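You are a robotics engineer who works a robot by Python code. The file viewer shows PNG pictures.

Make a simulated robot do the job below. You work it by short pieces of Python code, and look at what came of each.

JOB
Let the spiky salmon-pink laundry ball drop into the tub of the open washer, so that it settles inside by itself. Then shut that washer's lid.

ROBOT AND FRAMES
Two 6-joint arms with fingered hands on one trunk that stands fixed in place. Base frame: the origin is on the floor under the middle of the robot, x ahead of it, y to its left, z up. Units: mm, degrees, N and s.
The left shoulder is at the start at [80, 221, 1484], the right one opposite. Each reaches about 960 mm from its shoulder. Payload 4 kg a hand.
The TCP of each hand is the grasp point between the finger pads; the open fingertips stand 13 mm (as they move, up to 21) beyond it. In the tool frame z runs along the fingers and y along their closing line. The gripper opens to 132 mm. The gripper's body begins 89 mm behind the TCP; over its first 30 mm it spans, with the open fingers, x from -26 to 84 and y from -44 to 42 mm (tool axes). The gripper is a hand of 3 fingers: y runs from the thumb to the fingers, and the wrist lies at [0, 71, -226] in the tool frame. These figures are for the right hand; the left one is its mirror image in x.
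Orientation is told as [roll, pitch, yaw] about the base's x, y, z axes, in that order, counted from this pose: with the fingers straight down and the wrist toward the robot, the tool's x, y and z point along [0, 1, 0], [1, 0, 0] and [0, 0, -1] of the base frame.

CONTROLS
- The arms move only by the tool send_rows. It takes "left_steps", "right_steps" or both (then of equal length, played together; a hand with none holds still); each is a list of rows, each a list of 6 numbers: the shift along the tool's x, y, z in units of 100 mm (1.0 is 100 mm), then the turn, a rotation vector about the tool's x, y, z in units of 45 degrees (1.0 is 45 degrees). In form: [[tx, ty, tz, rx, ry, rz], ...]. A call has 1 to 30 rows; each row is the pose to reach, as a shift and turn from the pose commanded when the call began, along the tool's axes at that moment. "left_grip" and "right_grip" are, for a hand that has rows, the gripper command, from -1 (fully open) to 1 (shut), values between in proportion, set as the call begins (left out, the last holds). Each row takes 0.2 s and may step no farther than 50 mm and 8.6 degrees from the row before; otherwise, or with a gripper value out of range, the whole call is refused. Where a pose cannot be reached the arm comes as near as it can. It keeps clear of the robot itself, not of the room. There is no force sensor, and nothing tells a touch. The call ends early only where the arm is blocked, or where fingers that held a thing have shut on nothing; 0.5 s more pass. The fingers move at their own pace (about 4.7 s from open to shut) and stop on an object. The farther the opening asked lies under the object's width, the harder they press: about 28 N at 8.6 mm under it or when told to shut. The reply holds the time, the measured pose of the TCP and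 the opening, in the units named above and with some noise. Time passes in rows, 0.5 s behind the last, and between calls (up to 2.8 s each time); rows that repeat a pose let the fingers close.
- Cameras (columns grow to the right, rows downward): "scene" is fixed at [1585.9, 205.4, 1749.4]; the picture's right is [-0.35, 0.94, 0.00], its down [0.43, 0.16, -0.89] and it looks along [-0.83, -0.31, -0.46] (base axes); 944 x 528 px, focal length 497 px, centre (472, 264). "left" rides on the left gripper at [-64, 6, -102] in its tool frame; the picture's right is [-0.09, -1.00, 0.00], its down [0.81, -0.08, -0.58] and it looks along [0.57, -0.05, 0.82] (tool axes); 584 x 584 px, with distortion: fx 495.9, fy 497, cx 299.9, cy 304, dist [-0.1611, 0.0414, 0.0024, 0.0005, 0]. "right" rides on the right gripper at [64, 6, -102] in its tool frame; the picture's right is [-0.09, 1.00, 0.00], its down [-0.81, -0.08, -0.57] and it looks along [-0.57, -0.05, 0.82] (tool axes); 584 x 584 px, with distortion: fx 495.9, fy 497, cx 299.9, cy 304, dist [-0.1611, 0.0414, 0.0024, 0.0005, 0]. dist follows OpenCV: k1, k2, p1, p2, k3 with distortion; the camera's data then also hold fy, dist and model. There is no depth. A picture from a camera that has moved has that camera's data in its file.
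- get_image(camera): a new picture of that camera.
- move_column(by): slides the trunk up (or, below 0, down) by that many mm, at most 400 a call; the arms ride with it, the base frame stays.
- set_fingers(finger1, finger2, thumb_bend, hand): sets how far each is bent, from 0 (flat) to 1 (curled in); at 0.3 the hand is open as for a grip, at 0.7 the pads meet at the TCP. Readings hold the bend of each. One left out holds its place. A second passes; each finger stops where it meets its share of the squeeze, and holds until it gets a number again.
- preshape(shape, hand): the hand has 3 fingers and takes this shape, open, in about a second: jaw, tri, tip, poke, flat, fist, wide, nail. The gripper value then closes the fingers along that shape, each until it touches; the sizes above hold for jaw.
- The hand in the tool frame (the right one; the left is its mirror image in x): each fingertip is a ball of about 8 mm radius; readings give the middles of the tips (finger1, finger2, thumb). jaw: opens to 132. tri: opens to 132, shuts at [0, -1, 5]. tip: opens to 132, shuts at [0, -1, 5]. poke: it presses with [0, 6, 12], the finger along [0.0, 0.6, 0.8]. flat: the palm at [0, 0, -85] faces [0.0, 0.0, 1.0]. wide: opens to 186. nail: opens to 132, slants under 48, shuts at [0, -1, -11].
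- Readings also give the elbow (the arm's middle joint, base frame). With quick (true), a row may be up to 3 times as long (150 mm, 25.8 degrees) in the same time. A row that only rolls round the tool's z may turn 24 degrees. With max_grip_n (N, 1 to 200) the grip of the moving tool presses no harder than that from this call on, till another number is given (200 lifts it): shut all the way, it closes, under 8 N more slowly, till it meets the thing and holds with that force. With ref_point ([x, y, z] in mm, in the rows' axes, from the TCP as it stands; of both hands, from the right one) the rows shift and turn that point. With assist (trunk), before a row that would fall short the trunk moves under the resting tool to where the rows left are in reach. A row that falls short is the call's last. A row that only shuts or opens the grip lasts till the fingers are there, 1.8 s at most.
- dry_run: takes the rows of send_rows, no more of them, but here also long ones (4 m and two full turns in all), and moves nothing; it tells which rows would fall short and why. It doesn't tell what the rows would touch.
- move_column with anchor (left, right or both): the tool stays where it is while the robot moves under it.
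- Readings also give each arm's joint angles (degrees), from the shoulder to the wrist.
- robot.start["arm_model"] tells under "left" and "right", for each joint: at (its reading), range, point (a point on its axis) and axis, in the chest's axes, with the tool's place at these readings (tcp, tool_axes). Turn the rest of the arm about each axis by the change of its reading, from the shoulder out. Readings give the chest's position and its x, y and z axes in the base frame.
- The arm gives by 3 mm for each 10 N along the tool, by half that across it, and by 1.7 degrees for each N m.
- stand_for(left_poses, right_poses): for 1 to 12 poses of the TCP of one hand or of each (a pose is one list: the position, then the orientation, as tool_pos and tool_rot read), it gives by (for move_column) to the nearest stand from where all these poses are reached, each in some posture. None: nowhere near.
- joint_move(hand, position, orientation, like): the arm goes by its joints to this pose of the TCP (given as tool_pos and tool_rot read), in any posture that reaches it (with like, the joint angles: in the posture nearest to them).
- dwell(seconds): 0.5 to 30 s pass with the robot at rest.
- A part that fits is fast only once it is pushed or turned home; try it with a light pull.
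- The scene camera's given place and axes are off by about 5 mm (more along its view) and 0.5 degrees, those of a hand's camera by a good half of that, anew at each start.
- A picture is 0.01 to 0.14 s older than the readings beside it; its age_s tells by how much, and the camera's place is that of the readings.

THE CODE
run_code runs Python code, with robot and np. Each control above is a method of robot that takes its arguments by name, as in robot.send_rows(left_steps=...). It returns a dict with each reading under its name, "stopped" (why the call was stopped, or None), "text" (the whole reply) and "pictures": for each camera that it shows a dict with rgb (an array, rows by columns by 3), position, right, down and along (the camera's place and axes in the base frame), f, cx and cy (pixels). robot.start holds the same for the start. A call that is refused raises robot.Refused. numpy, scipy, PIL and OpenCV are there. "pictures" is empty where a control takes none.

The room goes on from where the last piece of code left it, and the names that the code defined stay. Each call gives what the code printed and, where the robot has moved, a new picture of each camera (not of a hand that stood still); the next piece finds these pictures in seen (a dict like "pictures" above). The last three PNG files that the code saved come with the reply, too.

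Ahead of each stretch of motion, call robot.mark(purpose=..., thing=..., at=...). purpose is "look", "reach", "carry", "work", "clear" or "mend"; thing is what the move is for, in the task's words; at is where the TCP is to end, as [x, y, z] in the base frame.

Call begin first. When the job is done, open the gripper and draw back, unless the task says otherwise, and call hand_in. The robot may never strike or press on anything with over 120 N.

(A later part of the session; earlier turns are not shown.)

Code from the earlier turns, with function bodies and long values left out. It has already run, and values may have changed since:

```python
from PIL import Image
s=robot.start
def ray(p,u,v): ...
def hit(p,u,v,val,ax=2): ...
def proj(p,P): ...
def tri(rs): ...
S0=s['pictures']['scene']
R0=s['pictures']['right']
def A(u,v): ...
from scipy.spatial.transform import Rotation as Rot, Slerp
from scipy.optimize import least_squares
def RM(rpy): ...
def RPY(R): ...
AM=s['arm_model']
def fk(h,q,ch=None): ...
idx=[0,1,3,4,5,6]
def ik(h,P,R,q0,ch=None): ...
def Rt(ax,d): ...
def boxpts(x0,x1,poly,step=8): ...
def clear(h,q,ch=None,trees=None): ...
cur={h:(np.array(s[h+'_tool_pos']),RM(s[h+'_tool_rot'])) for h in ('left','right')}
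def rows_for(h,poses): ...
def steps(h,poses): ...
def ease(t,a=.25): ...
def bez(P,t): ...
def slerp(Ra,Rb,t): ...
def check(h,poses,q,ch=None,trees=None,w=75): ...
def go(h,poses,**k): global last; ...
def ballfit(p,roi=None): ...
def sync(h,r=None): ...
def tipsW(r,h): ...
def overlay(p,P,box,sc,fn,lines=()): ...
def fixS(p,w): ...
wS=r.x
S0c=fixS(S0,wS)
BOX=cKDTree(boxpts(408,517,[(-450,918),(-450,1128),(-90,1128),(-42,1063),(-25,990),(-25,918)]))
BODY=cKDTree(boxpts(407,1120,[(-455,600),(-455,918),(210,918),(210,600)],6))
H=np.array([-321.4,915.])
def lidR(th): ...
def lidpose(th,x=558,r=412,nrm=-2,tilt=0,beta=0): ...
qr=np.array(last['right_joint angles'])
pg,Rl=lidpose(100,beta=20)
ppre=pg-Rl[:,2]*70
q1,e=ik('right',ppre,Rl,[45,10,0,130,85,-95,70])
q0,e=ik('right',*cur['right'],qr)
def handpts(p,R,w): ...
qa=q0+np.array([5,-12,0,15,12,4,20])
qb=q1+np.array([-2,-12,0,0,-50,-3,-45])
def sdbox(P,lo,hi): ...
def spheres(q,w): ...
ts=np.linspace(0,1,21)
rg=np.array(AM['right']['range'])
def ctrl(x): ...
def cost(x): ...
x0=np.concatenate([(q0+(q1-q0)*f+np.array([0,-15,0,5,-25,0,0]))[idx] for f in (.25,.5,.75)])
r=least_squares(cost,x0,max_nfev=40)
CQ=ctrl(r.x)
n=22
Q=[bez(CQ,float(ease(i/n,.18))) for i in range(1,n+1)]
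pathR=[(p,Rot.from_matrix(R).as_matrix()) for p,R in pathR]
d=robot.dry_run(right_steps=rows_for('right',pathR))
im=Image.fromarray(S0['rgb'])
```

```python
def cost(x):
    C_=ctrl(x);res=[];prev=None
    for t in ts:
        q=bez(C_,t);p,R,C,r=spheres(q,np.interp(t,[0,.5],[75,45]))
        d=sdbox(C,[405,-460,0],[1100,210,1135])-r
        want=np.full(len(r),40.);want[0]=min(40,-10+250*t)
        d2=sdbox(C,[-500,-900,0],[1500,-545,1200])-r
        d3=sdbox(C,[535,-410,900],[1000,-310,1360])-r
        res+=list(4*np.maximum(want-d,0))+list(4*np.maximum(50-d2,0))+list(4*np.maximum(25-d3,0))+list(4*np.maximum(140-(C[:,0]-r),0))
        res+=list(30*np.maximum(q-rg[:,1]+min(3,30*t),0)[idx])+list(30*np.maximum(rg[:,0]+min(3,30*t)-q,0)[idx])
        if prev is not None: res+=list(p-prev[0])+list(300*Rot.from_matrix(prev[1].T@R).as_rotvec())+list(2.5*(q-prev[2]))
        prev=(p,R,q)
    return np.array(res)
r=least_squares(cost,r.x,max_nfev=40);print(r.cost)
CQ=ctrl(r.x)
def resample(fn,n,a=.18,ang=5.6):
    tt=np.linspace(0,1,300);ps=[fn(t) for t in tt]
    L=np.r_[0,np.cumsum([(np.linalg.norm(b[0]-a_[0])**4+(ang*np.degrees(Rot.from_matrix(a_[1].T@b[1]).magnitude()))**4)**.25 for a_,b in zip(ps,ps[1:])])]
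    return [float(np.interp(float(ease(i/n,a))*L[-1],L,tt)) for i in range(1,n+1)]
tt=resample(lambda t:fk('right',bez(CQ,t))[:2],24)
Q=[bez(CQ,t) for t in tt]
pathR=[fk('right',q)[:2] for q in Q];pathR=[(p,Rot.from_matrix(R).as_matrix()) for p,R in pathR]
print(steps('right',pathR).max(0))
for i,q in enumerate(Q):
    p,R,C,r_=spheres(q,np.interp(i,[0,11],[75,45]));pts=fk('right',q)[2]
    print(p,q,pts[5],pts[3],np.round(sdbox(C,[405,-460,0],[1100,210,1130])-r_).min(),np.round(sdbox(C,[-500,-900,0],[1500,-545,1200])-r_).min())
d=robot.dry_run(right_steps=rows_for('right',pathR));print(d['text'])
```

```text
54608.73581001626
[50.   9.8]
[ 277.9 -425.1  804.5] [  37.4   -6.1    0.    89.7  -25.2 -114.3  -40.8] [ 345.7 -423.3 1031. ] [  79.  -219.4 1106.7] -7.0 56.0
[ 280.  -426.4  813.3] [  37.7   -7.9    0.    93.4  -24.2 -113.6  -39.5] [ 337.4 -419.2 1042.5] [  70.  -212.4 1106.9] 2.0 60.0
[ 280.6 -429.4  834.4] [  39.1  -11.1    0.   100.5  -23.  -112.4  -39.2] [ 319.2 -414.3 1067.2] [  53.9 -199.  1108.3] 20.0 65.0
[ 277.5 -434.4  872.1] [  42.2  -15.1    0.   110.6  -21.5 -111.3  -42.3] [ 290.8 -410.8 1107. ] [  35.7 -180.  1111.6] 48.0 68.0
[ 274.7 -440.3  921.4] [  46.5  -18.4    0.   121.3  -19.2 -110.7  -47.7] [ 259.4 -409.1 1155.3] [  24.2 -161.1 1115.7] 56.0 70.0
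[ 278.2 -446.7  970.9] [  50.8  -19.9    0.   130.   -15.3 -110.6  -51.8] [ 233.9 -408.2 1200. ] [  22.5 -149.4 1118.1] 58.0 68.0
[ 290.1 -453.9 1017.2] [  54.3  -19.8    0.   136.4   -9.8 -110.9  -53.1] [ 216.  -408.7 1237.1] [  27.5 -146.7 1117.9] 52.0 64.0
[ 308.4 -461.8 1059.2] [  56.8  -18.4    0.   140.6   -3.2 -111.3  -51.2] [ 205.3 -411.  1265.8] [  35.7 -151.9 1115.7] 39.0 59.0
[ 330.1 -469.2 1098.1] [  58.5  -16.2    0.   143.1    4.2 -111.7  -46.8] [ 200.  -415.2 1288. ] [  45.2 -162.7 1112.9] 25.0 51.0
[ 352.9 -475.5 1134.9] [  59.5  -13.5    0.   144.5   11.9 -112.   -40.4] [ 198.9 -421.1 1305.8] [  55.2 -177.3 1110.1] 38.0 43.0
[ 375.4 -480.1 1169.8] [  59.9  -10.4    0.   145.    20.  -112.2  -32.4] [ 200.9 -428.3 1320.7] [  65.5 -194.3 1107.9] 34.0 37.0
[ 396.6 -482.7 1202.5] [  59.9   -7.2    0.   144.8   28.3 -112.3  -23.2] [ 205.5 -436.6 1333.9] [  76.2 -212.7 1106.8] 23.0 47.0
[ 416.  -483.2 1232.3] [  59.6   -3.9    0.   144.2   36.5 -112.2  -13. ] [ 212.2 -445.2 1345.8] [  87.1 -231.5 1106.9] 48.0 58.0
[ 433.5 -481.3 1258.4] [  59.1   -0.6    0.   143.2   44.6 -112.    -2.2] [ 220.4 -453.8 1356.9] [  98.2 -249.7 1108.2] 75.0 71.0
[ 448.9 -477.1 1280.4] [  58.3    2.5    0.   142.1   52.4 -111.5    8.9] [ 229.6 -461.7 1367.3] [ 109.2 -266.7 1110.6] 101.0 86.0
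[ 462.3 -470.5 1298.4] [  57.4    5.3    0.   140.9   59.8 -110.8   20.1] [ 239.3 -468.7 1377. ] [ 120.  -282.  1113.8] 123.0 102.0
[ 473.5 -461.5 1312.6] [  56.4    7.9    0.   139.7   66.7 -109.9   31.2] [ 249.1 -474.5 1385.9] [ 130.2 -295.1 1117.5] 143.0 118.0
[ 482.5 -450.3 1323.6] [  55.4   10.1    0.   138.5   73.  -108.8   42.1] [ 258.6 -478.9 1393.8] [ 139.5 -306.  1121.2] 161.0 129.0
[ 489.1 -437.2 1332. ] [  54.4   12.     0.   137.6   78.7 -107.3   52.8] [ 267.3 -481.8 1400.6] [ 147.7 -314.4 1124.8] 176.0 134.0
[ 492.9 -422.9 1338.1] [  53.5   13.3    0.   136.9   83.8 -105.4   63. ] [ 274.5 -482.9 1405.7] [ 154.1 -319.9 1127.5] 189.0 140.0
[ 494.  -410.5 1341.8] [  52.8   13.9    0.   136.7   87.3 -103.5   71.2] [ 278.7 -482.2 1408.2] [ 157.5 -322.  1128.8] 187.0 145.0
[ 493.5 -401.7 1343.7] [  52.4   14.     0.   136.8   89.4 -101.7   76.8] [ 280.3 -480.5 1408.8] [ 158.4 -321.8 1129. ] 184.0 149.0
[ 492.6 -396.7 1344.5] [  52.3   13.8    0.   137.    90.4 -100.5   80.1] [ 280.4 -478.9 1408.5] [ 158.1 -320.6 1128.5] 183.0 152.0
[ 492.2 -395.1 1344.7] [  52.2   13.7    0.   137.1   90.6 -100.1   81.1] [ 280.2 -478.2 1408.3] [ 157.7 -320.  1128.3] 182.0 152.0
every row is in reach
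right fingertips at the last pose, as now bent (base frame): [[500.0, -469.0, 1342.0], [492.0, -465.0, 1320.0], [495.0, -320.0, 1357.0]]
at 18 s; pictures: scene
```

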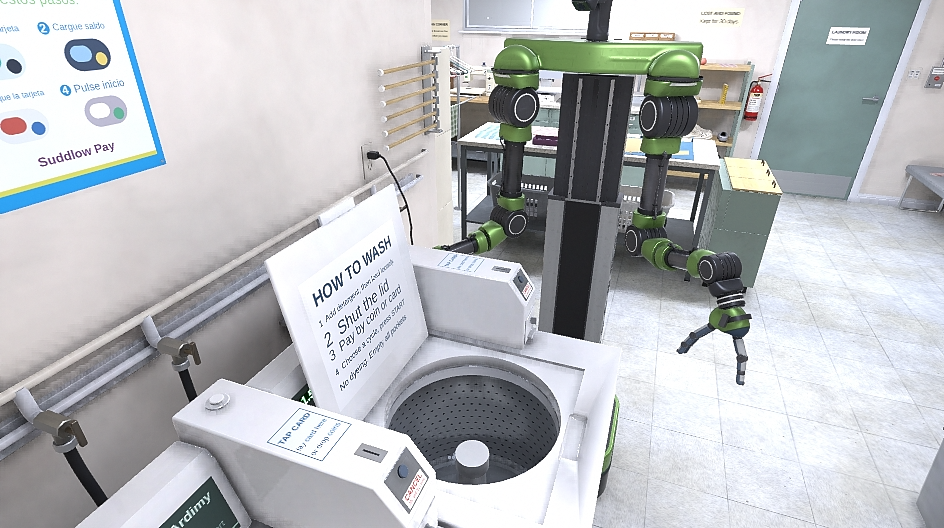

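```python
chest0=np.array(s['chest position']);chest=chest0+[0,0,100]
q1,e=ik('right',ppre,Rl,q1);print(q1,e,fk('right',q1)[2][3])
for beta in (20,30):
  q=q1
  for th in (100,90,80,70,60,50,40,30,20,10,4):
    p,R=lidpose(th,tilt=np.interp(th,[10,80],[33,0]),beta=beta)
    q,e=ik('right',p,R,q);print(th,p,q,round(e,1),fk('right',q)[2][5],fk('right',q)[2][3],clear('right',q))
print('column',[hit(S0c,u,v,x,0) for x in (0,50,100) for u,v in ((549,199),(619,206))])
cost0=cost
def cost(x):
    C_=ctrl(x)
    return np.r_[cost0(x),[6*max(0,fk('right',bez(C_,t))[2][3][1]+188) for t in ts]]
r=least_squares(cost,r.x,max_nfev=30);print(r.cost)
CQ=ctrl(r.x)
tt=resample(lambda t:fk('right',bez(CQ,t))[:2],24)
Q=[bez(CQ,t) for t in tt]
for i,q in enumerate(Q):
    p,R,C,r_=spheres(q,np.interp(i,[0,11],[75,45]));pts=fk('right',q)[2]
    print(p,q,pts[5],pts[3],np.round(sdbox(C,[405,-460,0],[1100,210,1130])-r_).min(),np.round(sdbox(C,[-500,-900,0],[1500,-545,1200])-r_).min())
```

```text
[ 52.2   1.    0.  130.6  87.3 -99.7  61.7] 3.225149016698925e-13 [ 108.3 -256.2 1209.4]
100 [ 558.  -391.  1321.1] [ 43.7   4.7   0.  121.5  81.4 -92.6  57. ] 0.0 [ 346.  -474.  1384.7] [ 130.3 -268.  1213. ] [173, 324]
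90 [ 558.  -319.4 1327. ] [ 32.6  -1.    0.  131.9  68.3 -88.6  56.6] 0.0 [ 346.  -390.1 1404.1] [ 107.6 -237.9 1208.1] [185, 333]
80 [ 558.  -247.9 1320.4] [ 17.5  -5.9   0.  138.1  51.5 -82.6  56.6] 0.0 [ 346.  -304.1 1408.6] [  80.1 -220.6 1206.7] [182, 346]
70 [ 558.  -178.6 1301.5] [  3.4  -7.5   0.  138.4  38.7 -80.2  56.6] 0.0 [ 352.1 -236.7 1402.2] [  69.4 -220.1 1206.9] [164, 350]
60 [ 558.  -113.7 1270.8] [-10.3  -7.3   0.  135.1  26.  -78.4  58.1] 0.0 [ 359.7 -170.1 1386.6] [  71.1 -222.6 1206.8] [136, 345]
50 [ 558.   -55.  1229.3] [-21.8  -5.4   0.  128.4  15.  -77.7  60.1] 0.0 [ 368.6 -105.6 1361.5] [  83.4 -219.8 1206.7] [103, 309]
40 [ 558.    -4.5 1178.3] [-30.6  -2.2   0.  118.8   6.5 -77.5  62. ] 0.0 [ 378.8  -44.5 1327.3] [ 101.2 -208.8 1207.5] [87, 262]
30 [ 558.    36.4 1119.3] [-36.9   2.    0.  106.7   0.1 -77.1  63.6] 0.0 [ 390.2   11.7 1284. ] [ 121.6 -190.3 1210.2] [88, 209]
20 [ 558.    66.4 1054. ] [-41.2   7.2   0.   91.8  -4.7 -75.8  65.1] 0.0 [ 402.8   61.6 1232.3] [ 144.4 -165.1 1216.4] [84, 148]
10 [558.   84.7 984.6] [-44.   14.    0.   73.   -8.5 -72.8  67. ] 0.0 [ 416.4  103.7 1172.9] [ 172.3 -132.3 1229. ] [90, 83]
4 [558.   89.7 941.7] [-46.1  19.4   0.   57.3 -13.8 -67.5  71. ] 0.0 [ 416.4  128.3 1127.1] [ 191.8 -105.4 1242.5] [91, 38]
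100 [ 558.  -391.  1321.1] [ 42.6   9.9   0.  121.6  77.8 -99.6  68.5] 0.0 [ 362.6 -480.2 1419.8] [ 156.  -290.  1220.9] [169, 318]
90 [ 558.  -319.4 1327. ] [ 31.    4.9   0.  132.6  64.  -97.   69.2] 0.0 [ 362.6 -390.1 1439.7] [ 140.5 -256.7 1213.3] [177, 323]
80 [ 558.  -247.9 1320.4] [ 15.3   0.4   0.  138.9  46.3 -93.   69.5] 0.0 [ 362.6 -298.  1443.7] [ 119.9 -231.5 1208.9] [184, 331]
70 [ 558.  -178.6 1301.5] [  0.8  -1.4   0.  138.9  33.3 -90.8  69.3] 0.0 [ 368.3 -224.8 1434.7] [ 109.6 -221.2 1207.8] [180, 333]
60 [ 558.  -113.7 1270.8] [-12.9  -1.6   0.  135.   21.  -88.6  70.1] 0.0 [ 375.2 -153.4 1415.4] [ 107.8 -214.7 1207.7] [151, 330]
50 [ 558.   -55.  1229.3] [-24.1  -0.2   0.  127.5  10.8 -86.8  71.4] 0.0 [ 383.5  -85.1 1385.9] [ 114.5 -205.8 1208.5] [119, 321]
40 [ 558.    -4.5 1178.3] [-32.6   2.5   0.  117.1   3.2 -85.   72.9] 0.0 [ 392.9  -21.4 1346.6] [ 126.5 -191.7 1210.7] [103, 273]
30 [ 558.    36.4 1119.3] [-38.5   6.2   0.  104.   -2.3 -82.9  74.3] 0.0 [ 403.4   36.1 1298.1] [ 142.2 -172.  1215. ] [104, 217]
20 [ 558.    66.4 1054. ] [-42.6  11.2   0.   88.1  -6.4 -79.8  75.9] 0.0 [ 414.9   86.1 1241.2] [ 161.9 -146.4 1223.2] [99, 154]
10 [558.   84.7 984.6] [-45.1  18.1   0.   67.8  -9.7 -74.8  78. ] 0.0 [ 427.4  127.2 1177.1] [ 188.6 -112.6 1239.2] [100, 86]
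4 [558.   89.7 941.7] [-47.1  24.6   0.   49.6 -14.9 -68.1  82.5] 0.0 [ 427.5  152.1 1128.7] [ 210.5  -81.3 1258.5] [104, 39]
column [array([   0. , -102.7, 1168.6]), array([   0.,  127., 1174.]), array([  50. ,  -92.9, 1186.9]), array([  50. ,  129.6, 1192.2]), array([ 100. ,  -83.1, 1205.2]), array([ 100. ,  132.2, 1210.3])]
42284.97073642594
[ 276.8 -426.8  906.8] [  37.6   -6.1    0.    90.   -25.9 -114.4  -42.5] [ 345.6 -424.9 1133. ] [  79.4 -219.7 1206.7] -7.0 54.0
[ 276.7 -432.9  921.3] [  38.4   -7.4    0.    94.   -26.9 -114.   -45.2] [ 338.5 -425.2 1149.4] [  72.7 -214.3 1206.8] 3.0 54.0
[ 277.  -442.4  946.6] [  39.7   -9.3    0.   100.5  -28.2 -113.4  -49.3] [ 326.7 -425.2 1177.1] [  63.1 -206.1 1207.4] 25.0 54.0
[ 278.9 -453.9  983.6] [  41.5  -11.4    0.   108.9  -28.9 -112.8  -53.6] [ 310.8 -424.4 1216. ] [  53.2 -196.4 1208.5] 46.0 53.0
[ 284.6 -465.1 1028.9] [  43.6  -13.1    0.   118.   -28.  -112.3  -56.6] [ 292.5 -422.2 1261.2] [  46.  -187.7 1209.7] 45.0 48.0
[ 295.2 -473.1 1072.5] [  45.4  -13.9    0.   125.6  -25.1 -112.2  -57.1] [ 276.1 -419.1 1301.8] [  43.3 -182.7 1210.5] 40.0 45.0
[ 310.6 -477.6 1111.6] [  47.   -14.     0.   131.5  -20.3 -112.2  -55.1] [ 262.7 -416.1 1334.8] [  44.  -181.3 1210.5] 29.0 45.0
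[ 329.4 -478.7 1145.2] [  48.3  -13.6    0.   135.6  -14.1 -112.3  -50.9] [ 253.  -414.2 1359.4] [  46.8 -182.6 1210.1] 37.0 47.0
[ 350.1 -476.8 1173.5] [  49.3  -12.8    0.   138.2   -6.8 -112.3  -45.1] [ 246.7 -413.8 1376.6] [  50.7 -185.7 1209.5] 63.0 47.0
[ 371.  -472.4 1196.6] [  50.   -12.     0.   139.5    1.1 -112.3  -38.1] [ 243.7 -415.2 1387.4] [  54.8 -189.7 1208.9] 55.0 57.0
[ 390.5 -466.2 1214.9] [  50.5  -11.1    0.   139.9    9.3 -112.2  -30.4] [ 243.1 -418.  1393.3] [  58.7 -193.9 1208.3] 42.0 69.0
[ 408.1 -458.9 1228.9] [  50.9  -10.3    0.   139.6   17.6 -111.9  -22.3] [ 244.4 -421.8 1395.3] [  62.3 -198.  1207.8] 46.0 79.0
[ 423.4 -451.  1239.4] [  51.    -9.5    0.   138.8   25.6 -111.4  -14.1] [ 246.9 -426.3 1394.7] [  65.4 -201.7 1207.5] 56.0 87.0
[ 436.4 -442.8 1247.3] [  51.1   -8.8    0.   137.7   33.3 -110.8   -5.9] [ 250.1 -431.  1392.4] [  68.2 -205.1 1207.2] 66.0 93.0
[ 447.6 -434.8 1253.6] [  51.2   -8.2    0.   136.5   40.8 -110.     2.2] [ 253.8 -435.9 1389.1] [  70.8 -208.4 1207. ] 75.0 96.0
[ 457.1 -426.9 1259.1] [  51.2   -7.6    0.   135.1   47.9 -109.1   10.3] [ 257.7 -440.8 1385.5] [  73.4 -211.6 1206.9] 85.0 99.0
[ 465.2 -419.3 1264.9] [  51.2   -6.9    0.   133.9   54.9 -108.    18.4] [ 261.7 -445.8 1382.3] [  76.3 -215.1 1206.8] 96.0 101.0
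[ 472.4 -412.3 1272. ] [  51.2   -6.1    0.   132.6   61.6 -106.7   26.5] [ 265.7 -451.  1380.2] [  79.6 -219.3 1206.7] 109.0 105.0
[ 478.7 -406.  1281.7] [  51.3   -5.     0.   131.6   68.2 -105.3   34.8] [ 269.7 -456.5 1380.1] [  83.9 -224.6 1206.7] 126.0 111.0
[ 484.2 -400.8 1295.6] [  51.4   -3.7    0.   130.8   74.8 -103.6   43.5] [ 273.7 -462.8 1383.4] [  89.6 -231.8 1207. ] 146.0 120.0
[ 488.3 -397.6 1312.2] [  51.7   -2.     0.   130.4   80.2 -102.1   51. ] [ 276.8 -468.8 1390.2] [  96.1 -240.1 1207.5] 157.0 130.0
[ 490.7 -395.9 1328.4] [  51.9   -0.5    0.   130.4   84.1 -100.8   56.8] [ 278.9 -473.8 1398.6] [ 102.2 -248.1 1208.3] 169.0 141.0
[ 491.9 -395.3 1340.3] [  52.1    0.6    0.   130.5   86.5 -100.    60.4] [ 279.9 -477.  1405.6] [ 106.6 -254.  1209.1] 178.0 149.0
[ 492.2 -395.1 1344.7] [ 52.2   1.    0.  130.6  87.3 -99.7  61.7] [ 280.2 -478.2 1408.3] [ 108.3 -256.2 1209.4] 182.0 152.0
at 18 s; pictures: none, as the robot has not moved
```

```python
robot.mark(purpose='reach',thing="washer's lid",at=[float(v) for v in pg])
last=robot.move_column(by=100);print(last['text'])
sync('left');sync('right');chest=np.array(last['chest position'])
q0,e=ik('right',*cur['right'],last['right_joint angles']);print(q0,e)
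q1,e=ik('right',ppre,Rl,q1)
def cost(x):
    C_=ctrl(x);res=[];prev=None
    for t in ts:
        q=bez(C_,t);p,R,C,r=spheres(q,np.interp(t,[0,.4],[75,45]))
        d=sdbox(C,[405,-460,0],[1100,210,1135])-r
        want=np.full(len(r),45.);want[0]=min(40,-10+250*t)
        d2=sdbox(C,[-500,-900,0],[1500,-545,1200])-r
        d3=sdbox(C,[535,-410,900],[1000,-310,1360])-r
        res+=list(5*np.maximum(want-d,0))+list(4*np.maximum(50-d2,0))+list(4*np.maximum(22-d3,0))+[6*max(0,fk('right',q)[2][3][1]+188)]
        res+=list(30*np.maximum(q-rg[:,1]+min(3,30*t),0)[idx])+list(30*np.maximum(rg[:,0]+min(3,30*t)-q,0)[idx])
        if prev is not None: res+=list(p-prev[0])+list(250*Rot.from_matrix(prev[1].T@R).as_rotvec())+list(1.*(q-prev[2]))
        prev=(p,R,q)
    return np.array(res)
r=least_squares(cost,r.x,max_nfev=50);print(r.cost)
CQ=ctrl(r.x)
for n in range(20,31):
    tt=resample(lambda t:fk('right',bez(CQ,t))[:2],n)
    Q=[bez(CQ,t) for t in tt]
    pathR=[fk('right',q)[:2] for q in Q];pathR=[(p,Rot.from_matrix(R).as_matrix()) for p,R in pathR]
    m=steps('right',pathR).max(0)
    if m[0]<49 and m[1]<8.4: break
print(n,m)
for i,q in enumerate(Q):
    p,R,C,r_=spheres(q,np.interp(i,[0,11],[75,45]));pts=fk('right',q)[2]
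    print(p,q,pts[5],pts[3],np.round(sdbox(C,[405,-460,0],[1100,210,1130])-r_).min(),np.round(sdbox(C,[-500,-900,0],[1500,-545,1200])-r_).min())
d=robot.dry_run(right_steps=rows_for('right',pathR));print(d['text'])
```

```text
time_s: 19.9
left_tool_pos: [470.2, 420.7, 1069.3]
left_tool_rot: [19.8, 0.0, -121.7]
left_gripper_width: 131.7
left_shape: jaw
left_bend: [0.3, 0.3, 0.3]
left_fingertips: [[-12.0, 74.9, 4.5], [12.5, 74.2, 5.2], [-0.4, -75.3, 4.7]]
left_joint angles: [32.1, -5.5, 0.0, 114.5, -3.1, -65.2, -146.4]
left_elbow: [80.4, 222.6, 1207.7]
right_tool_pos: [278.1, -423.6, 900.3]
right_tool_rot: [0.0, 0.1, 0.0]
right_gripper_width: 131.7
right_shape: jaw
right_bend: [0.3, 0.3, 0.3]
right_fingertips: [[12.3, 74.1, 4.9], [-12.0, 74.3, 4.5], [0.1, -75.2, 4.1]]
right_joint angles: [37.2, -5.6, 0.0, 88.7, -25.3, -114.6, -41.3]
right_elbow: [80.0, -224.3, 1206.6]
trunk travel left (down, up): [-837.0, 3.0]
chest position: [0.6, 0.1, 1583.7]
chest axes: [[1.0, 0.0, -0.0015], [0.0, 1.0, 0.0001], [0.0015, -0.0001, 1.0]]
[  36.9   -5.3    0.    87.9  -25.2 -114.4  -40.9] 2.383446454476074e-12
29528.451892732006
28 [44.2  8.3]
[ 277.7 -423.8  902.9] [  36.9   -5.7    0.    88.9  -25.6 -114.2  -41.6] [ 347.7 -422.  1128.7] [  79.6 -221.  1207. ] -9.0 57.0
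[ 277.1 -425.1  911.6] [  36.7   -7.     0.    91.8  -26.7 -113.8  -43.6] [ 343.2 -417.7 1138.4] [  73.  -216.  1207.1] -4.0 61.0
[ 277.1 -428.7  928.4] [  36.8   -8.8    0.    96.6  -28.4 -113.1  -47.1] [ 336.  -412.6 1156.8] [  63.4 -208.9 1207.5] 8.0 66.0
[ 278.8 -435.8  955.3] [  37.3  -10.7    0.   103.2  -30.2 -112.5  -51.8] [ 326.5 -409.  1185.3] [  53.4 -201.  1208.4] 30.0 69.0
[ 282.2 -446.2  992.4] [  38.6  -12.4    0.   111.   -31.4 -112.   -57.1] [ 314.3 -408.  1223.5] [  45.4 -193.7 1209.4] 46.0 62.0
[ 287.2 -457.3 1034.9] [  40.6  -13.4    0.   119.   -31.1 -111.9  -61.6] [ 299.4 -409.2 1266.1] [  41.5 -188.4 1210.2] 44.0 54.0
[ 294.4 -466.5 1076.1] [  43.   -13.7    0.   126.   -28.8 -111.9  -64. ] [ 283.1 -410.9 1305.7] [  41.3 -185.3 1210.5] 41.0 48.0
[ 305.  -472.3 1112.7] [  45.6  -13.6    0.   131.7  -24.3 -112.1  -63.8] [ 267.1 -412.3 1338.2] [  43.4 -184.2 1210.4] 36.0 45.0
[ 319.1 -474.6 1142.4] [  47.8  -13.2    0.   135.6  -18.2 -112.3  -61.1] [ 253.9 -413.6 1361.4] [  46.4 -184.5 1210.1] 39.0 44.0
[ 335.  -474.1 1166. ] [  49.6  -12.8    0.   138.   -11.4 -112.4  -56.4] [ 244.3 -415.1 1376.2] [  49.4 -185.6 1209.8] 54.0 48.0
[ 351.4 -471.6 1185.2] [  51.   -12.4    0.   139.4   -4.1 -112.4  -50.6] [ 237.9 -417.  1385.3] [  52.  -187.  1209.5] 73.0 54.0
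[ 367.3 -467.8 1201.1] [  52.1  -12.     0.   140.     3.2 -112.2  -44. ] [ 233.8 -419.5 1390.2] [  54.2 -188.5 1209.2] 58.0 62.0
[ 382.1 -463.4 1214.6] [  52.9  -11.6    0.   140.1   10.4 -112.   -36.9] [ 231.7 -422.5 1392.4] [  56.2 -190.2 1208.9] 49.0 71.0
[ 395.5 -458.5 1226.1] [  53.5  -11.2    0.   139.8   17.5 -111.7  -29.5] [ 231.  -425.7 1392.7] [  58.  -192.1 1208.7] 47.0 80.0
[ 407.6 -453.5 1235.9] [  53.8  -10.8    0.   139.3   24.4 -111.2  -22.1] [ 231.5 -429.2 1391.7] [  59.8 -194.  1208.4] 52.0 86.0
[ 418.4 -448.3 1244.3] [  54.1  -10.4    0.   138.6   31.1 -110.7  -14.5] [ 232.9 -432.9 1390. ] [  61.5 -196.3 1208.2] 61.0 91.0
[ 428.  -443.1 1251.5] [  54.2   -9.9    0.   137.7   37.6 -110.1   -6.9] [ 235.  -436.6 1387.9] [  63.4 -198.8 1208. ] 70.0 94.0
[ 436.8 -437.7 1258. ] [  54.2   -9.4    0.   136.8   43.9 -109.4    0.7] [ 237.7 -440.5 1385.6] [  65.5 -201.6 1207.7] 80.0 97.0
[ 444.8 -432.2 1264.1] [  54.1   -8.8    0.   135.8   50.  -108.7    8.3] [ 241.1 -444.5 1383.4] [  67.8 -204.9 1207.5] 90.0 99.0
[ 452.3 -426.4 1270.1] [  54.    -8.     0.   134.8   56.  -107.8   16. ] [ 245.  -448.6 1381.7] [  70.5 -208.7 1207.3] 101.0 101.0
[ 459.3 -420.3 1276.6] [  53.7   -7.2    0.   133.8   61.9 -106.8   23.7] [ 249.5 -452.9 1380.7] [  73.8 -213.3 1207.1] 113.0 104.0
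[ 466.1 -414.1 1284.4] [  53.5   -6.1    0.   132.8   67.6 -105.7   31.6] [ 254.7 -457.4 1380.9] [  77.9 -218.9 1207. ] 127.0 109.0
[ 472.9 -407.8 1294.4] [  53.1   -4.8    0.   131.8   73.3 -104.4   39.6] [ 260.6 -462.4 1383. ] [  83.1 -225.8 1207.1] 143.0 115.0
[ 479.2 -402.3 1306.6] [  52.8   -3.3    0.   131.1   78.3 -103.1   47.1] [ 266.7 -467.3 1387.4] [  89.2 -233.8 1207.4] 154.0 124.0
[ 484.4 -398.5 1319.6] [  52.5   -1.7    0.   130.6   82.2 -101.7   53.2] [ 272.1 -471.7 1393.6] [  95.6 -241.9 1208. ] 162.0 134.0
[ 488.6 -396.3 1332. ] [  52.2   -0.3    0.   130.4   85.  -100.6   57.8] [ 276.4 -475.1 1400.5] [ 101.4 -249.3 1208.8] 172.0 143.0
[ 491.3 -395.4 1341.2] [ 52.1   0.8   0.  130.4  86.6 -99.8  60.7] [ 279.2 -477.4 1406.1] [ 105.7 -254.6 1209.5] 179.0 150.0
[ 492.2 -395.1 1344.7] [ 52.    1.2   0.  130.4  87.1 -99.6  61.6] [ 280.2 -478.2 1408.3] [ 107.3 -256.6 1209.8] 182.0 152.0
every row is in reach
right fingertips at the last pose, as now bent (base frame): [[499.0, -470.0, 1344.0], [491.0, -466.0, 1321.0], [494.0, -321.0, 1359.0]]
at 20 s; pictures: scene, right, left
```

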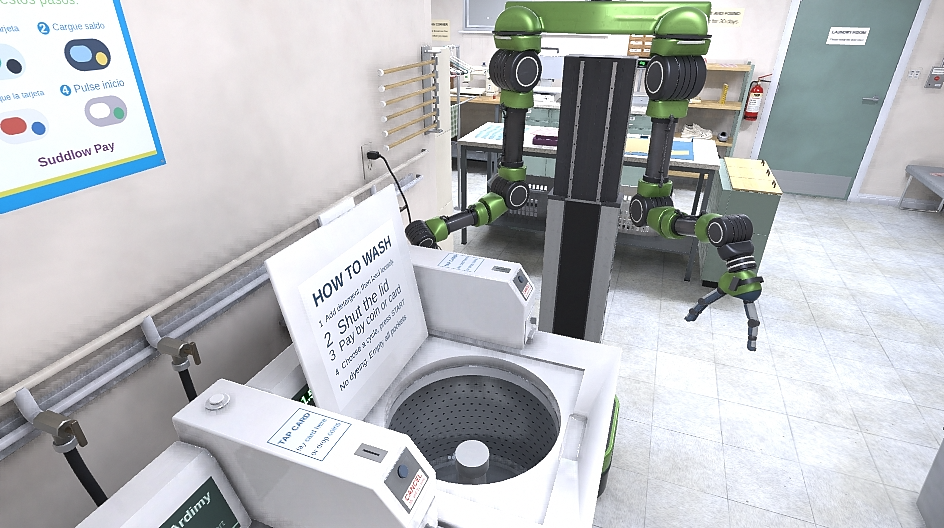

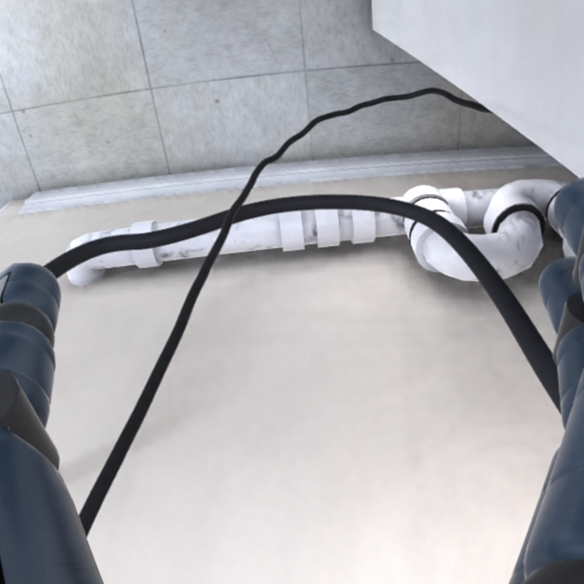

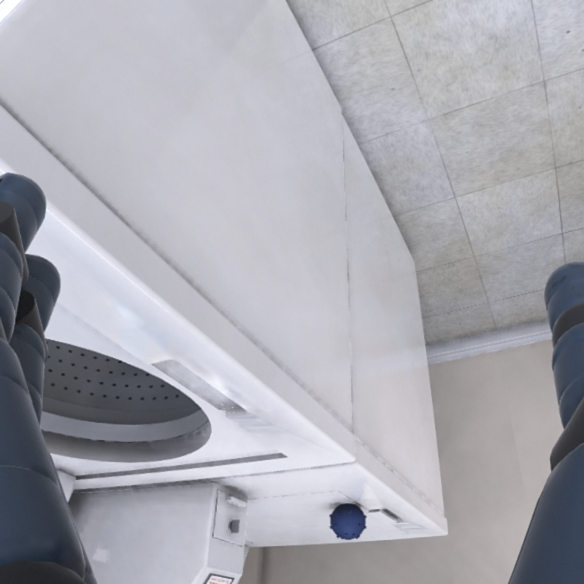

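```python
robot.mark(purpose='reach',thing="washer's lid",at=[float(v) for v in pg])
go('right',pathR,right_grip=0.1)
R3=robot.get_image(camera='right')['pictures']['right']
def lidlines(th,x0=535,x1=995,H_=None):
    H_=H if H_ is None else H_
    L=lidR(th);out=[]
    for nn in (-8,4):
        c=[np.array([x,H_[0],H_[1]])+L[:,0]*r+L[:,1]*nn for x,r in ((x0,0),(x0,447),(x1,447),(x1,0))]
        out+=[np.linspace(a,b,30) for a,b in zip(c,c[1:])]
    return out
overlay(R3,tipsW(last,'right'),(0,0,584,584),2,'a.png',lidlines(100))
```

```text
time_s: 26.7
left_tool_pos: [470.7, 420.7, 1070.1]
left_tool_rot: [19.8, 0.0, -121.7]
left_gripper_width: 131.7
left_shape: jaw
left_bend: [0.3, 0.3, 0.3]
left_fingertips: [[-12.0, 74.9, 4.5], [12.5, 74.2, 5.2], [-0.4, -75.3, 4.7]]
left_joint angles: [32.1, -5.5, 0.0, 114.6, -3.1, -65.3, -146.5]
left_elbow: [80.4, 222.6, 1207.7]
right_tool_pos: [491.2, -394.9, 1346.7]
right_tool_rot: [70.1, 10.0, -90.0]
right_gripper_width: 58.9
right_shape: jaw
right_bend: [0.52, 0.52, 0.52]
right_fingertips: [[11.8, 38.5, 6.3], [-12.3, 38.2, 5.9], [0.3, -38.7, 3.8]]
right_joint angles: [52.5, 1.1, 0.0, 131.1, 87.6, -99.8, 62.1]
right_elbow: [108.9, -256.9, 1209.9]
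right joints allow a turn about the tool's z of: [110.0, -30.0]
trunk travel left (down, up): [-837.0, 3.0]
chest position: [0.5, -0.1, 1583.8]
chest axes: [[1.0, 0.0, -0.0014], [0.0, 1.0, 0.0002], [0.0014, -0.0002, 1.0]]
commanded [ 492.2 -395.1 1344.7] [ 70.  10. -90.]
at 27 s; pictures: scene, right, a.png
```

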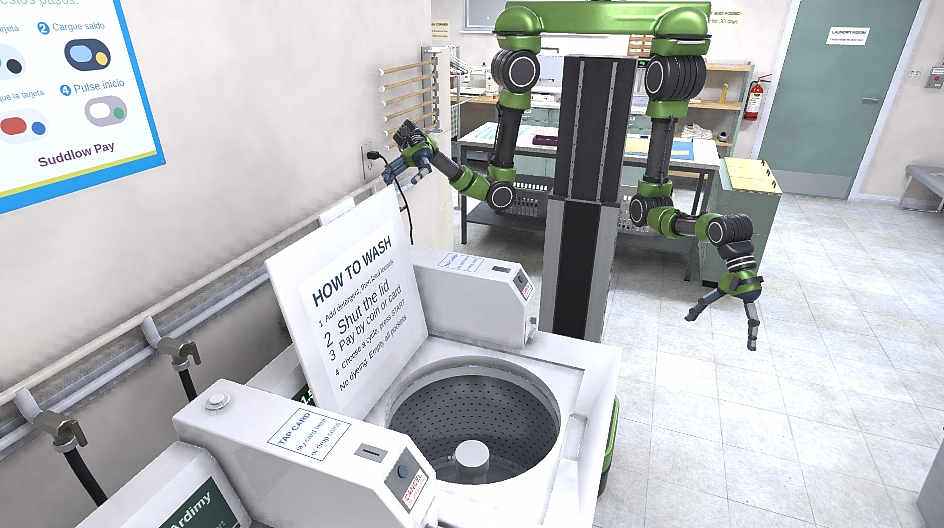

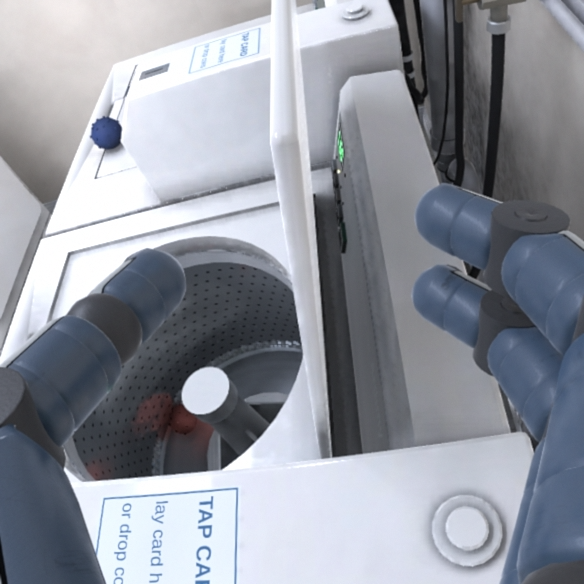

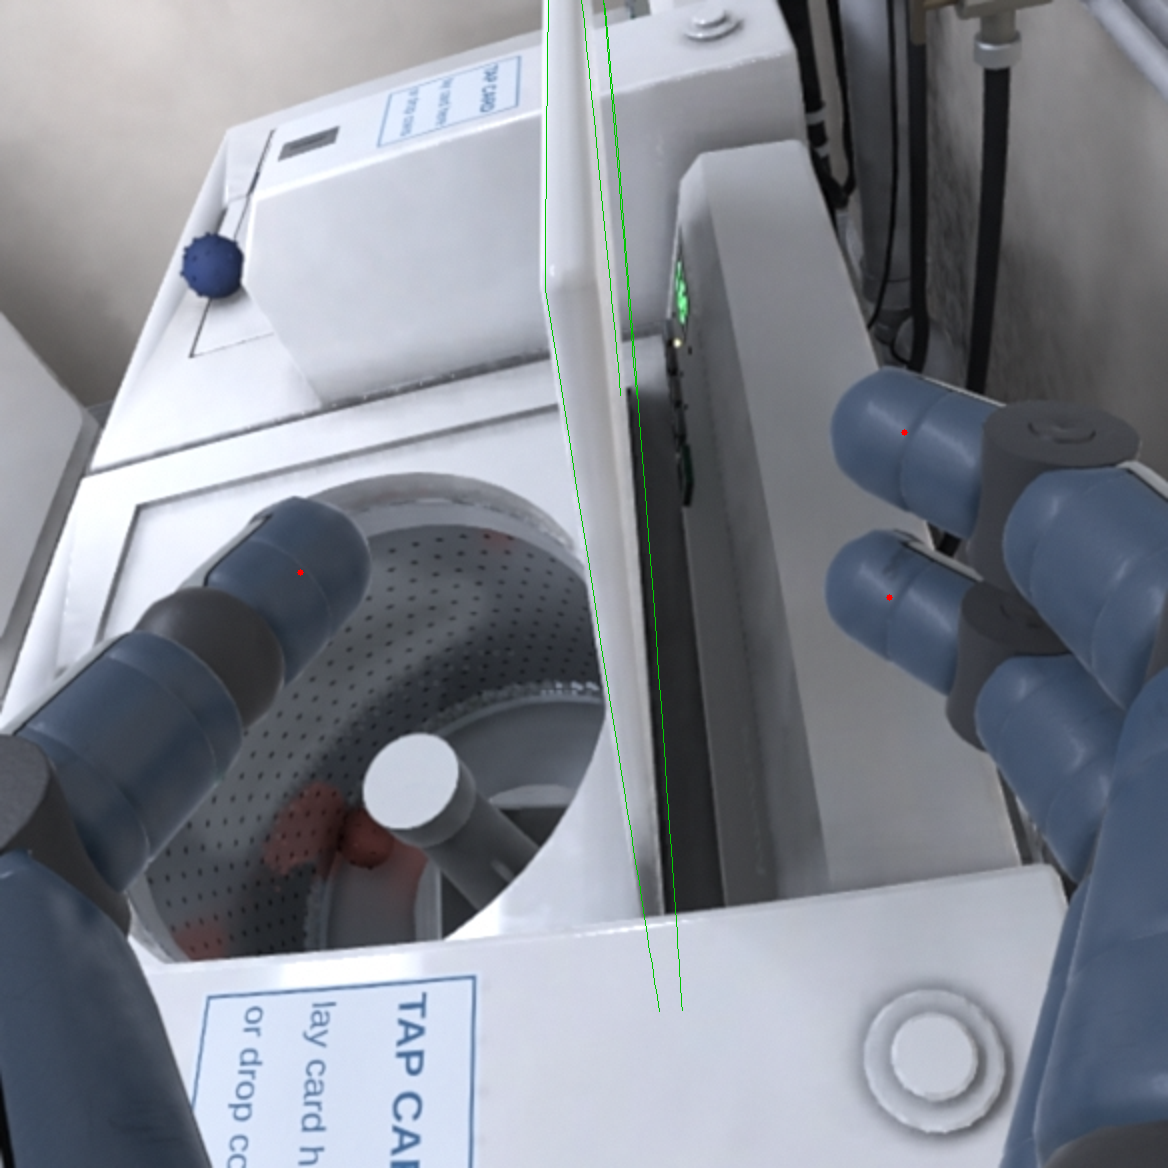

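```python
sync('right');p0,Ra=cur['right']
pg,Rl=lidpose(100,x=553,r=415,nrm=-3,beta=20)
path=[(p0+(pg-p0)*float(ease(i/6,.3)),slerp(Ra,Rl,i/6)) for i in range(1,7)]
robot.mark(purpose='reach',thing="washer's lid",at=[float(v) for v in pg])
go('right',path,right_grip=0.70,max_grip_n=25)
R4=robot.get_image(camera='right')['pictures']['right']
overlay(R4,tipsW(last,'right'),(0,0,584,584),2,'a.png',lidlines(100))
S4=fixS(robot.get_image(camera='scene')['pictures']['scene'],wS)
overlay(S4,tipsW(last,'right'),(350,115,460,225),10,'b.png')
```

```text
time_s: 28.3
left_tool_pos: [470.7, 420.6, 1070.1]
left_tool_rot: [19.8, 0.0, -121.7]
left_gripper_width: 131.7
left_shape: jaw
left_bend: [0.3, 0.3, 0.3]
left_fingertips: [[-12.0, 74.9, 4.5], [12.5, 74.2, 5.2], [-0.4, -75.3, 4.7]]
left_joint angles: [32.1, -5.5, 0.0, 114.6, -3.1, -65.3, -146.5]
left_elbow: [80.4, 222.6, 1207.7]
right_tool_pos: [552.3, -389.5, 1324.2]
right_tool_rot: [70.1, 10.0, -90.0]
right_gripper_width: 19.3
right_shape: jaw
right_bend: [0.64, 0.64, 0.64]
right_fingertips: [[12.5, 18.0, 4.9], [-11.3, 18.1, 5.9], [-0.1, -19.2, 4.3]]
right_joint angles: [44.4, 4.1, 0.0, 122.9, 81.9, -93.1, 57.5]
right_elbow: [126.5, -264.5, 1212.0]
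right joints allow a turn about the tool's z of: [100.0, -50.0]
trunk travel left (down, up): [-837.0, 3.0]
chest position: [0.8, -0.1, 1583.8]
chest axes: [[1.0, 0.0, -0.0016], [0.0, 1.0, 0.0002], [0.0016, -0.0002, 1.0]]
commanded [ 553.  -390.5 1324.2] [ 70.  10. -90.]
at 28 s; pictures: scene, right, a.png, b.png
```

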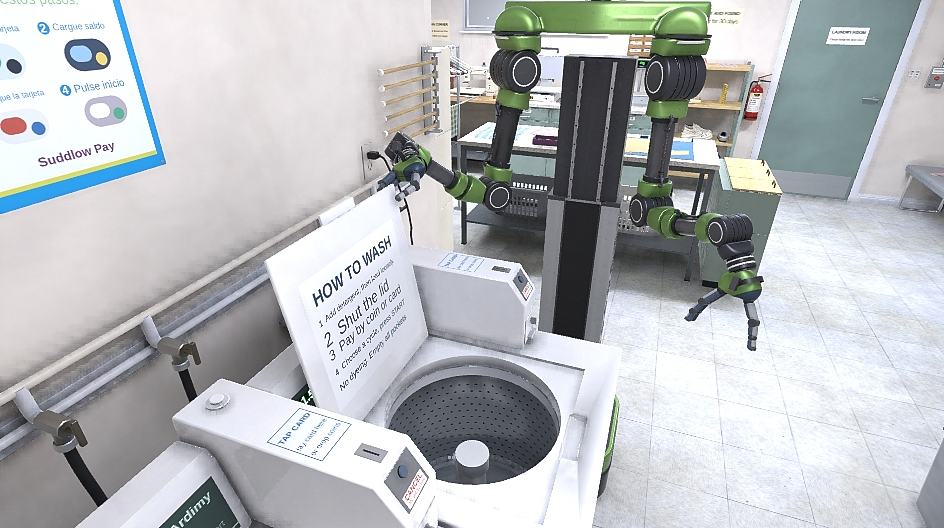

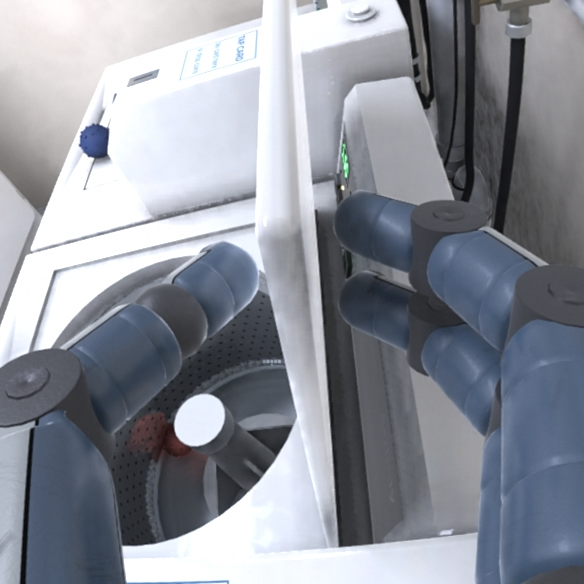

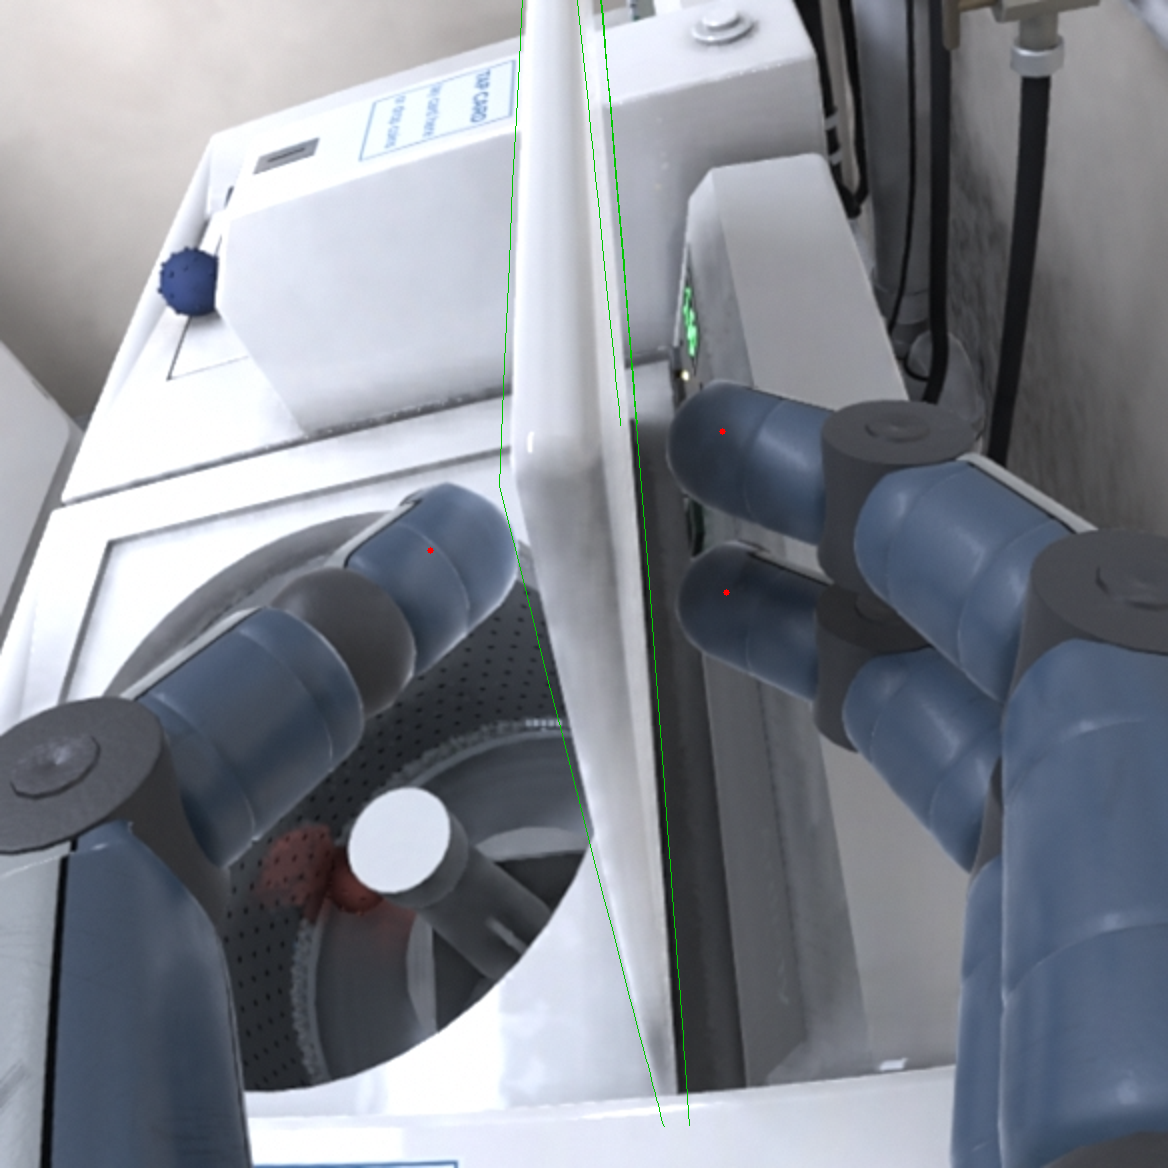

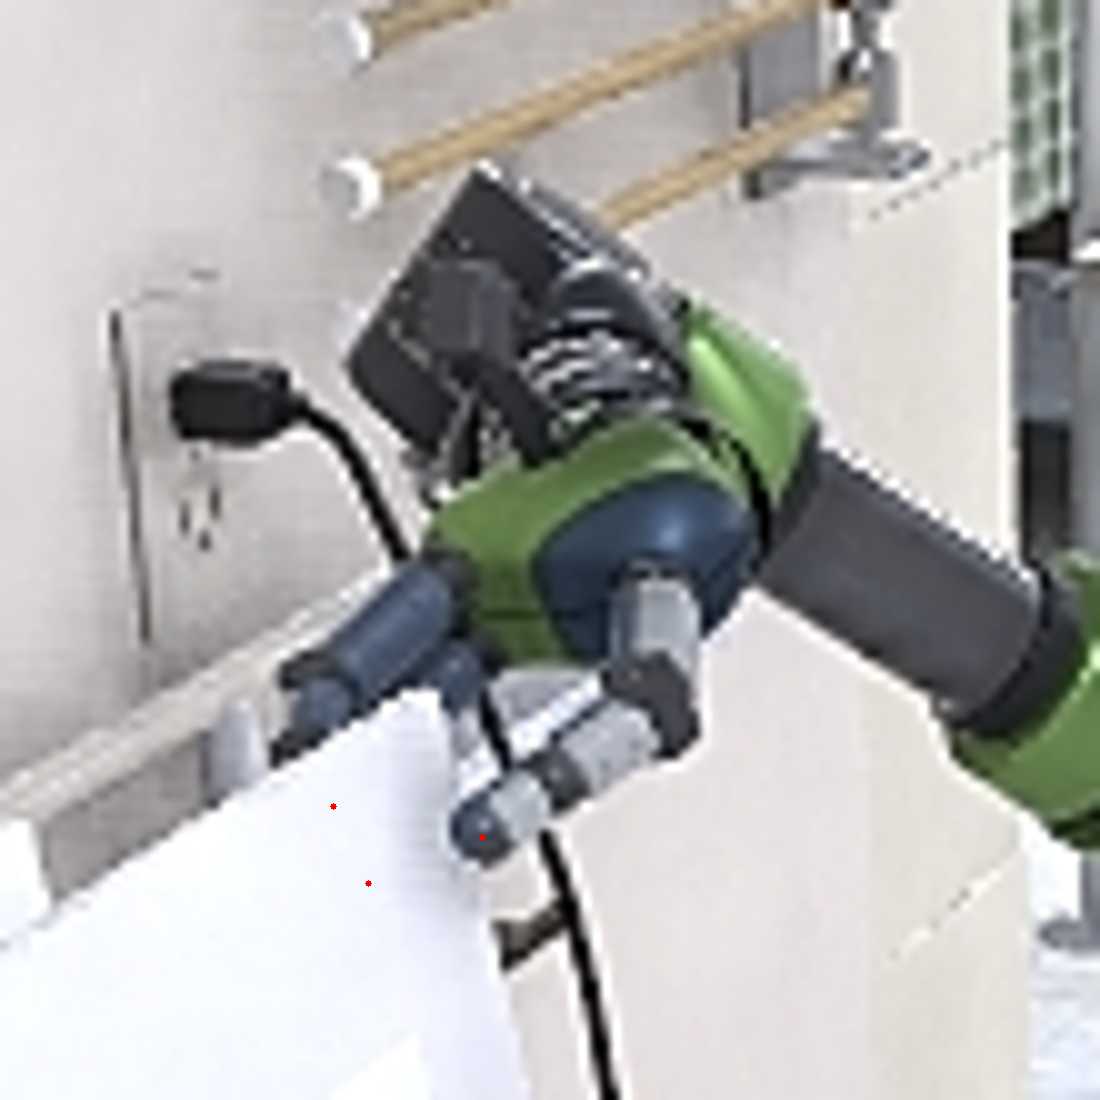

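```python
sync('right');p0,Ra=cur['right']
def toolhit(p,u,v,x):
    o,d=ray(p,u,v);o=Ra.T@(o-p0);d=Ra.T@d;return o+d*(x-o[0])/d[0]
print('tip',toolhit(R4,224,276,0),'dip',toolhit(R4,170,320,0),'pip',toolhit(R4,27,382,11),toolhit(R4,27,382,13))
print('finger dip',toolhit(R4,449,213,21),'pip',toolhit(R4,570,288,22))
print('corner',tri([ray(R3,288,135),ray(R4,281,226)]))
print('corner',tri([ray(R3,288,135),ray(R4,281,226),ray(S4,350+42.2-.5,115+69.8-.5)]))
print('recess rear far corner',hit(R3,314,194,918),hit(R4,316,209,918),'front',hit(R3,67,252,918),hit(R4,54,271,918))
print('rear edge',hit(R4,372,540,918))
```

```text
tip [  0.  -16.6   3. ] dip [  0.  -26.9 -13.9] pip [ 11.  -43.4 -43.9] [ 13.  -41.4 -46.2]
finger dip [ 21.   33.4 -14.8] pip [ 22.   44.  -44.1]
corner (array([ 538.2, -396.2, 1356. ]), [np.float64(0.4275164892831394), np.float64(0.4275164892832485)])
corner (array([ 539.8, -395.2, 1354.2]), [np.float64(0.6693115276954579), np.float64(0.8952539051701514), np.float64(1.248799715320562)])
recess rear far corner [ 998.5 -320.6  918. ] [ 997.1 -323.3  918. ] front [1000.4  136.3  918. ] [994.  127.7 918. ]
rear edge [ 552.3 -354.   918. ]
at 28 s; pictures: none, as the robot has not moved
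```

```python
TH=np.array([0,-18.5,4.])
def arcpose(th,x=557.5,tilt=None):
    L=lidR(th)
    if tilt is None: tilt=30*float(ease((88-th)/(88-18),.25))
    R=L@Rt('y',-20)@Rt('x',tilt)
    tip=np.array([x,H[0],H[1]])+L[:,0]*413.5+L[:,1]*(-22)
    return tip-R@TH,R
n=28
ths=[100-88*float(ease(i/n,.18)) for i in range(1,n+1)]
arc=[arcpose(t) for t in ths]
print(arcpose(100)[0],steps('right',arc).max(0))
q=check('right',arc,last['right_joint angles'],w=19)
d=robot.dry_run(right_steps=rows_for('right',arc+[arcpose(5),arcpose(5,x=515)]));print(d['text'])
```

```text
[ 553.7 -390.  1324.2] [27.7  3.8]
[ 553.7 -387.3 1324.6] [ 70.    9.6 -90. ] [ 43.5   4.3   0.  122.7  81.1 -92.7  57.5] 0.0 [177, 326] [174, 381]
[ 553.7 -379.1 1325.8] [ 70.    8.5 -90. ] [ 42.4   3.7   0.  124.   79.8 -92.3  57.5] 0.0 [178, 327] [176, 382]
[ 553.7 -365.4 1327.5] [ 70.    6.6 -90. ] [ 40.5   2.6   0.  126.2  77.4 -91.6  57.4] 0.0 [181, 329] [178, 384]
[ 553.7 -346.2 1329.1] [ 70.    3.9 -90. ] [ 37.5   1.1   0.  129.   74.  -90.6  57.3] 0.0 [184, 331] [181, 387]
[ 553.7 -321.5 1329.9] [ 70.    0.5 -90. ] [ 33.3  -0.9   0.  132.2  69.1 -89.1  57.1] 0.0 [188, 335] [182, 389]
[ 553.8 -293.8 1329. ] [ 70.   -3.3 -90. ] [ 27.9  -2.9   0.  135.2  63.1 -87.1  56.9] 0.0 [191, 340] [183, 389]
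[ 553.9 -266.2 1326.1] [ 69.9  -7.  -89.6] [ 22.3  -4.6   0.  137.4  57.1 -85.1  56.7] 0.0 [188, 344] [181, 388]
[ 554.1 -238.9 1321.4] [ 69.8 -10.5 -88.7] [ 16.5  -6.    0.  138.6  51.2 -83.3  56.6] 0.0 [183, 348] [178, 384]
[ 554.6 -212.  1314.9] [ 69.4 -13.9 -87.4] [ 10.7  -6.9   0.  139.1  45.7 -81.9  56.6] 0.0 [177, 350] [173, 379]
[ 555.1 -185.7 1306.5] [ 68.6 -17.1 -85.5] [  5.2  -7.3   0.  138.8  40.8 -81.   56.7] 0.0 [169, 351] [166, 371]
[ 555.8 -160.  1296.4] [ 67.6 -20.1 -83.3] [  0.1  -7.3   0.  138.   36.3 -80.5  56.8] 0.0 [160, 350] [155, 360]
[ 556.5 -135.  1284.5] [ 66.2 -23.  -80.9] [ -4.9  -7.1   0.  136.6  31.9 -80.2  57.1] 0.0 [149, 348] [143, 347]
[ 557.2 -110.9 1271.1] [ 64.5 -25.9 -78.4] [ -9.6  -6.6   0.  134.8  27.8 -80.   57.4] 0.0 [138, 344] [129, 333]
[ 557.8  -87.7 1256. ] [ 62.6 -28.6 -75.8] [-14.   -5.9   0.  132.5  23.9 -79.9  57.9] 0.0 [124, 334] [115, 317]
[ 558.5  -65.6 1239.4] [ 60.3 -31.3 -72.9] [-18.   -4.9   0.  129.8  20.3 -80.   58.3] 0.0 [112, 320] [105, 299]
[ 559.2  -44.6 1221.3] [ 57.6 -33.8 -69.9] [-21.7  -3.8   0.  126.6  17.  -80.1  58.7] 0.0 [101, 304] [97, 281]
[ 559.9  -24.8 1201.9] [ 54.6 -36.1 -66.7] [-24.9  -2.5   0.  123.1  14.1 -80.3  59.1] 0.0 [93, 287] [89, 260]
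[ 560.5   -6.4 1181.2] [ 51.3 -38.3 -63.3] [-27.8  -1.1   0.  119.1  11.5 -80.4  59.4] 0.0 [88, 269] [87, 239]
[ 561.2   10.6 1159.3] [ 47.5 -40.2 -59.7] [-30.4   0.4   0.  114.8   9.2 -80.5  59.7] 0.0 [86, 250] [89, 216]
[ 561.8   26.  1136.3] [ 43.5 -42.  -55.9] [-32.7   2.1   0.  110.1   7.  -80.4  60. ] 0.0 [87, 230] [89, 193]
[ 562.3   40.  1112.4] [ 39.4 -43.9 -52.3] [-34.9   3.8   0.  105.    4.5 -79.9  60.6] 0.0 [87, 208] [88, 168]
[ 562.7   52.3 1087.6] [ 35.3 -45.9 -48.9] [-37.1   5.6   0.   99.4   1.8 -78.8  61.5] 0.0 [85, 184] [87, 143]
[ 562.9   62.9 1062.2] [ 31.1 -48.2 -45.6] [-39.2   7.4   0.   93.3  -1.3 -77.2  62.8] 0.0 [83, 159] [90, 117]
[ 562.9   71.  1039. ] [ 27.2 -50.4 -42.6] [-41.    9.2   0.   87.3  -4.4 -75.4  64.3] 0.0 [85, 135] [93, 94]
[ 562.9   76.4 1020.6] [ 24.  -52.1 -40.1] [-42.3  10.7   0.   82.3  -6.8 -73.7  65.7] 0.0 [88, 116] [95, 75]
[ 562.9   79.6 1007.3] [ 21.6 -53.3 -38.1] [-43.2  12.    0.   78.4  -8.6 -72.5  66.7] 0.0 [90, 102] [95, 61]
[562.9  81.4 999.3] [ 20.1 -54.  -36.9] [-43.7  12.7   0.   75.9  -9.6 -71.7  67.4] 0.0 [91, 94] [95, 53]
[562.9  82.  996.7] [ 19.5 -54.2 -36.5] [-43.8  13.    0.   75.1  -9.9 -71.4  67.6] 0.0 [91, 91] [95, 50]
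every row is in reach
right fingertips at the last pose, as now bent (base frame): [[536.0, 93.0, 961.0], [528.0, 71.0, 959.0], [514.0, 91.0, 929.0]]
at 28 s; pictures: scene
```

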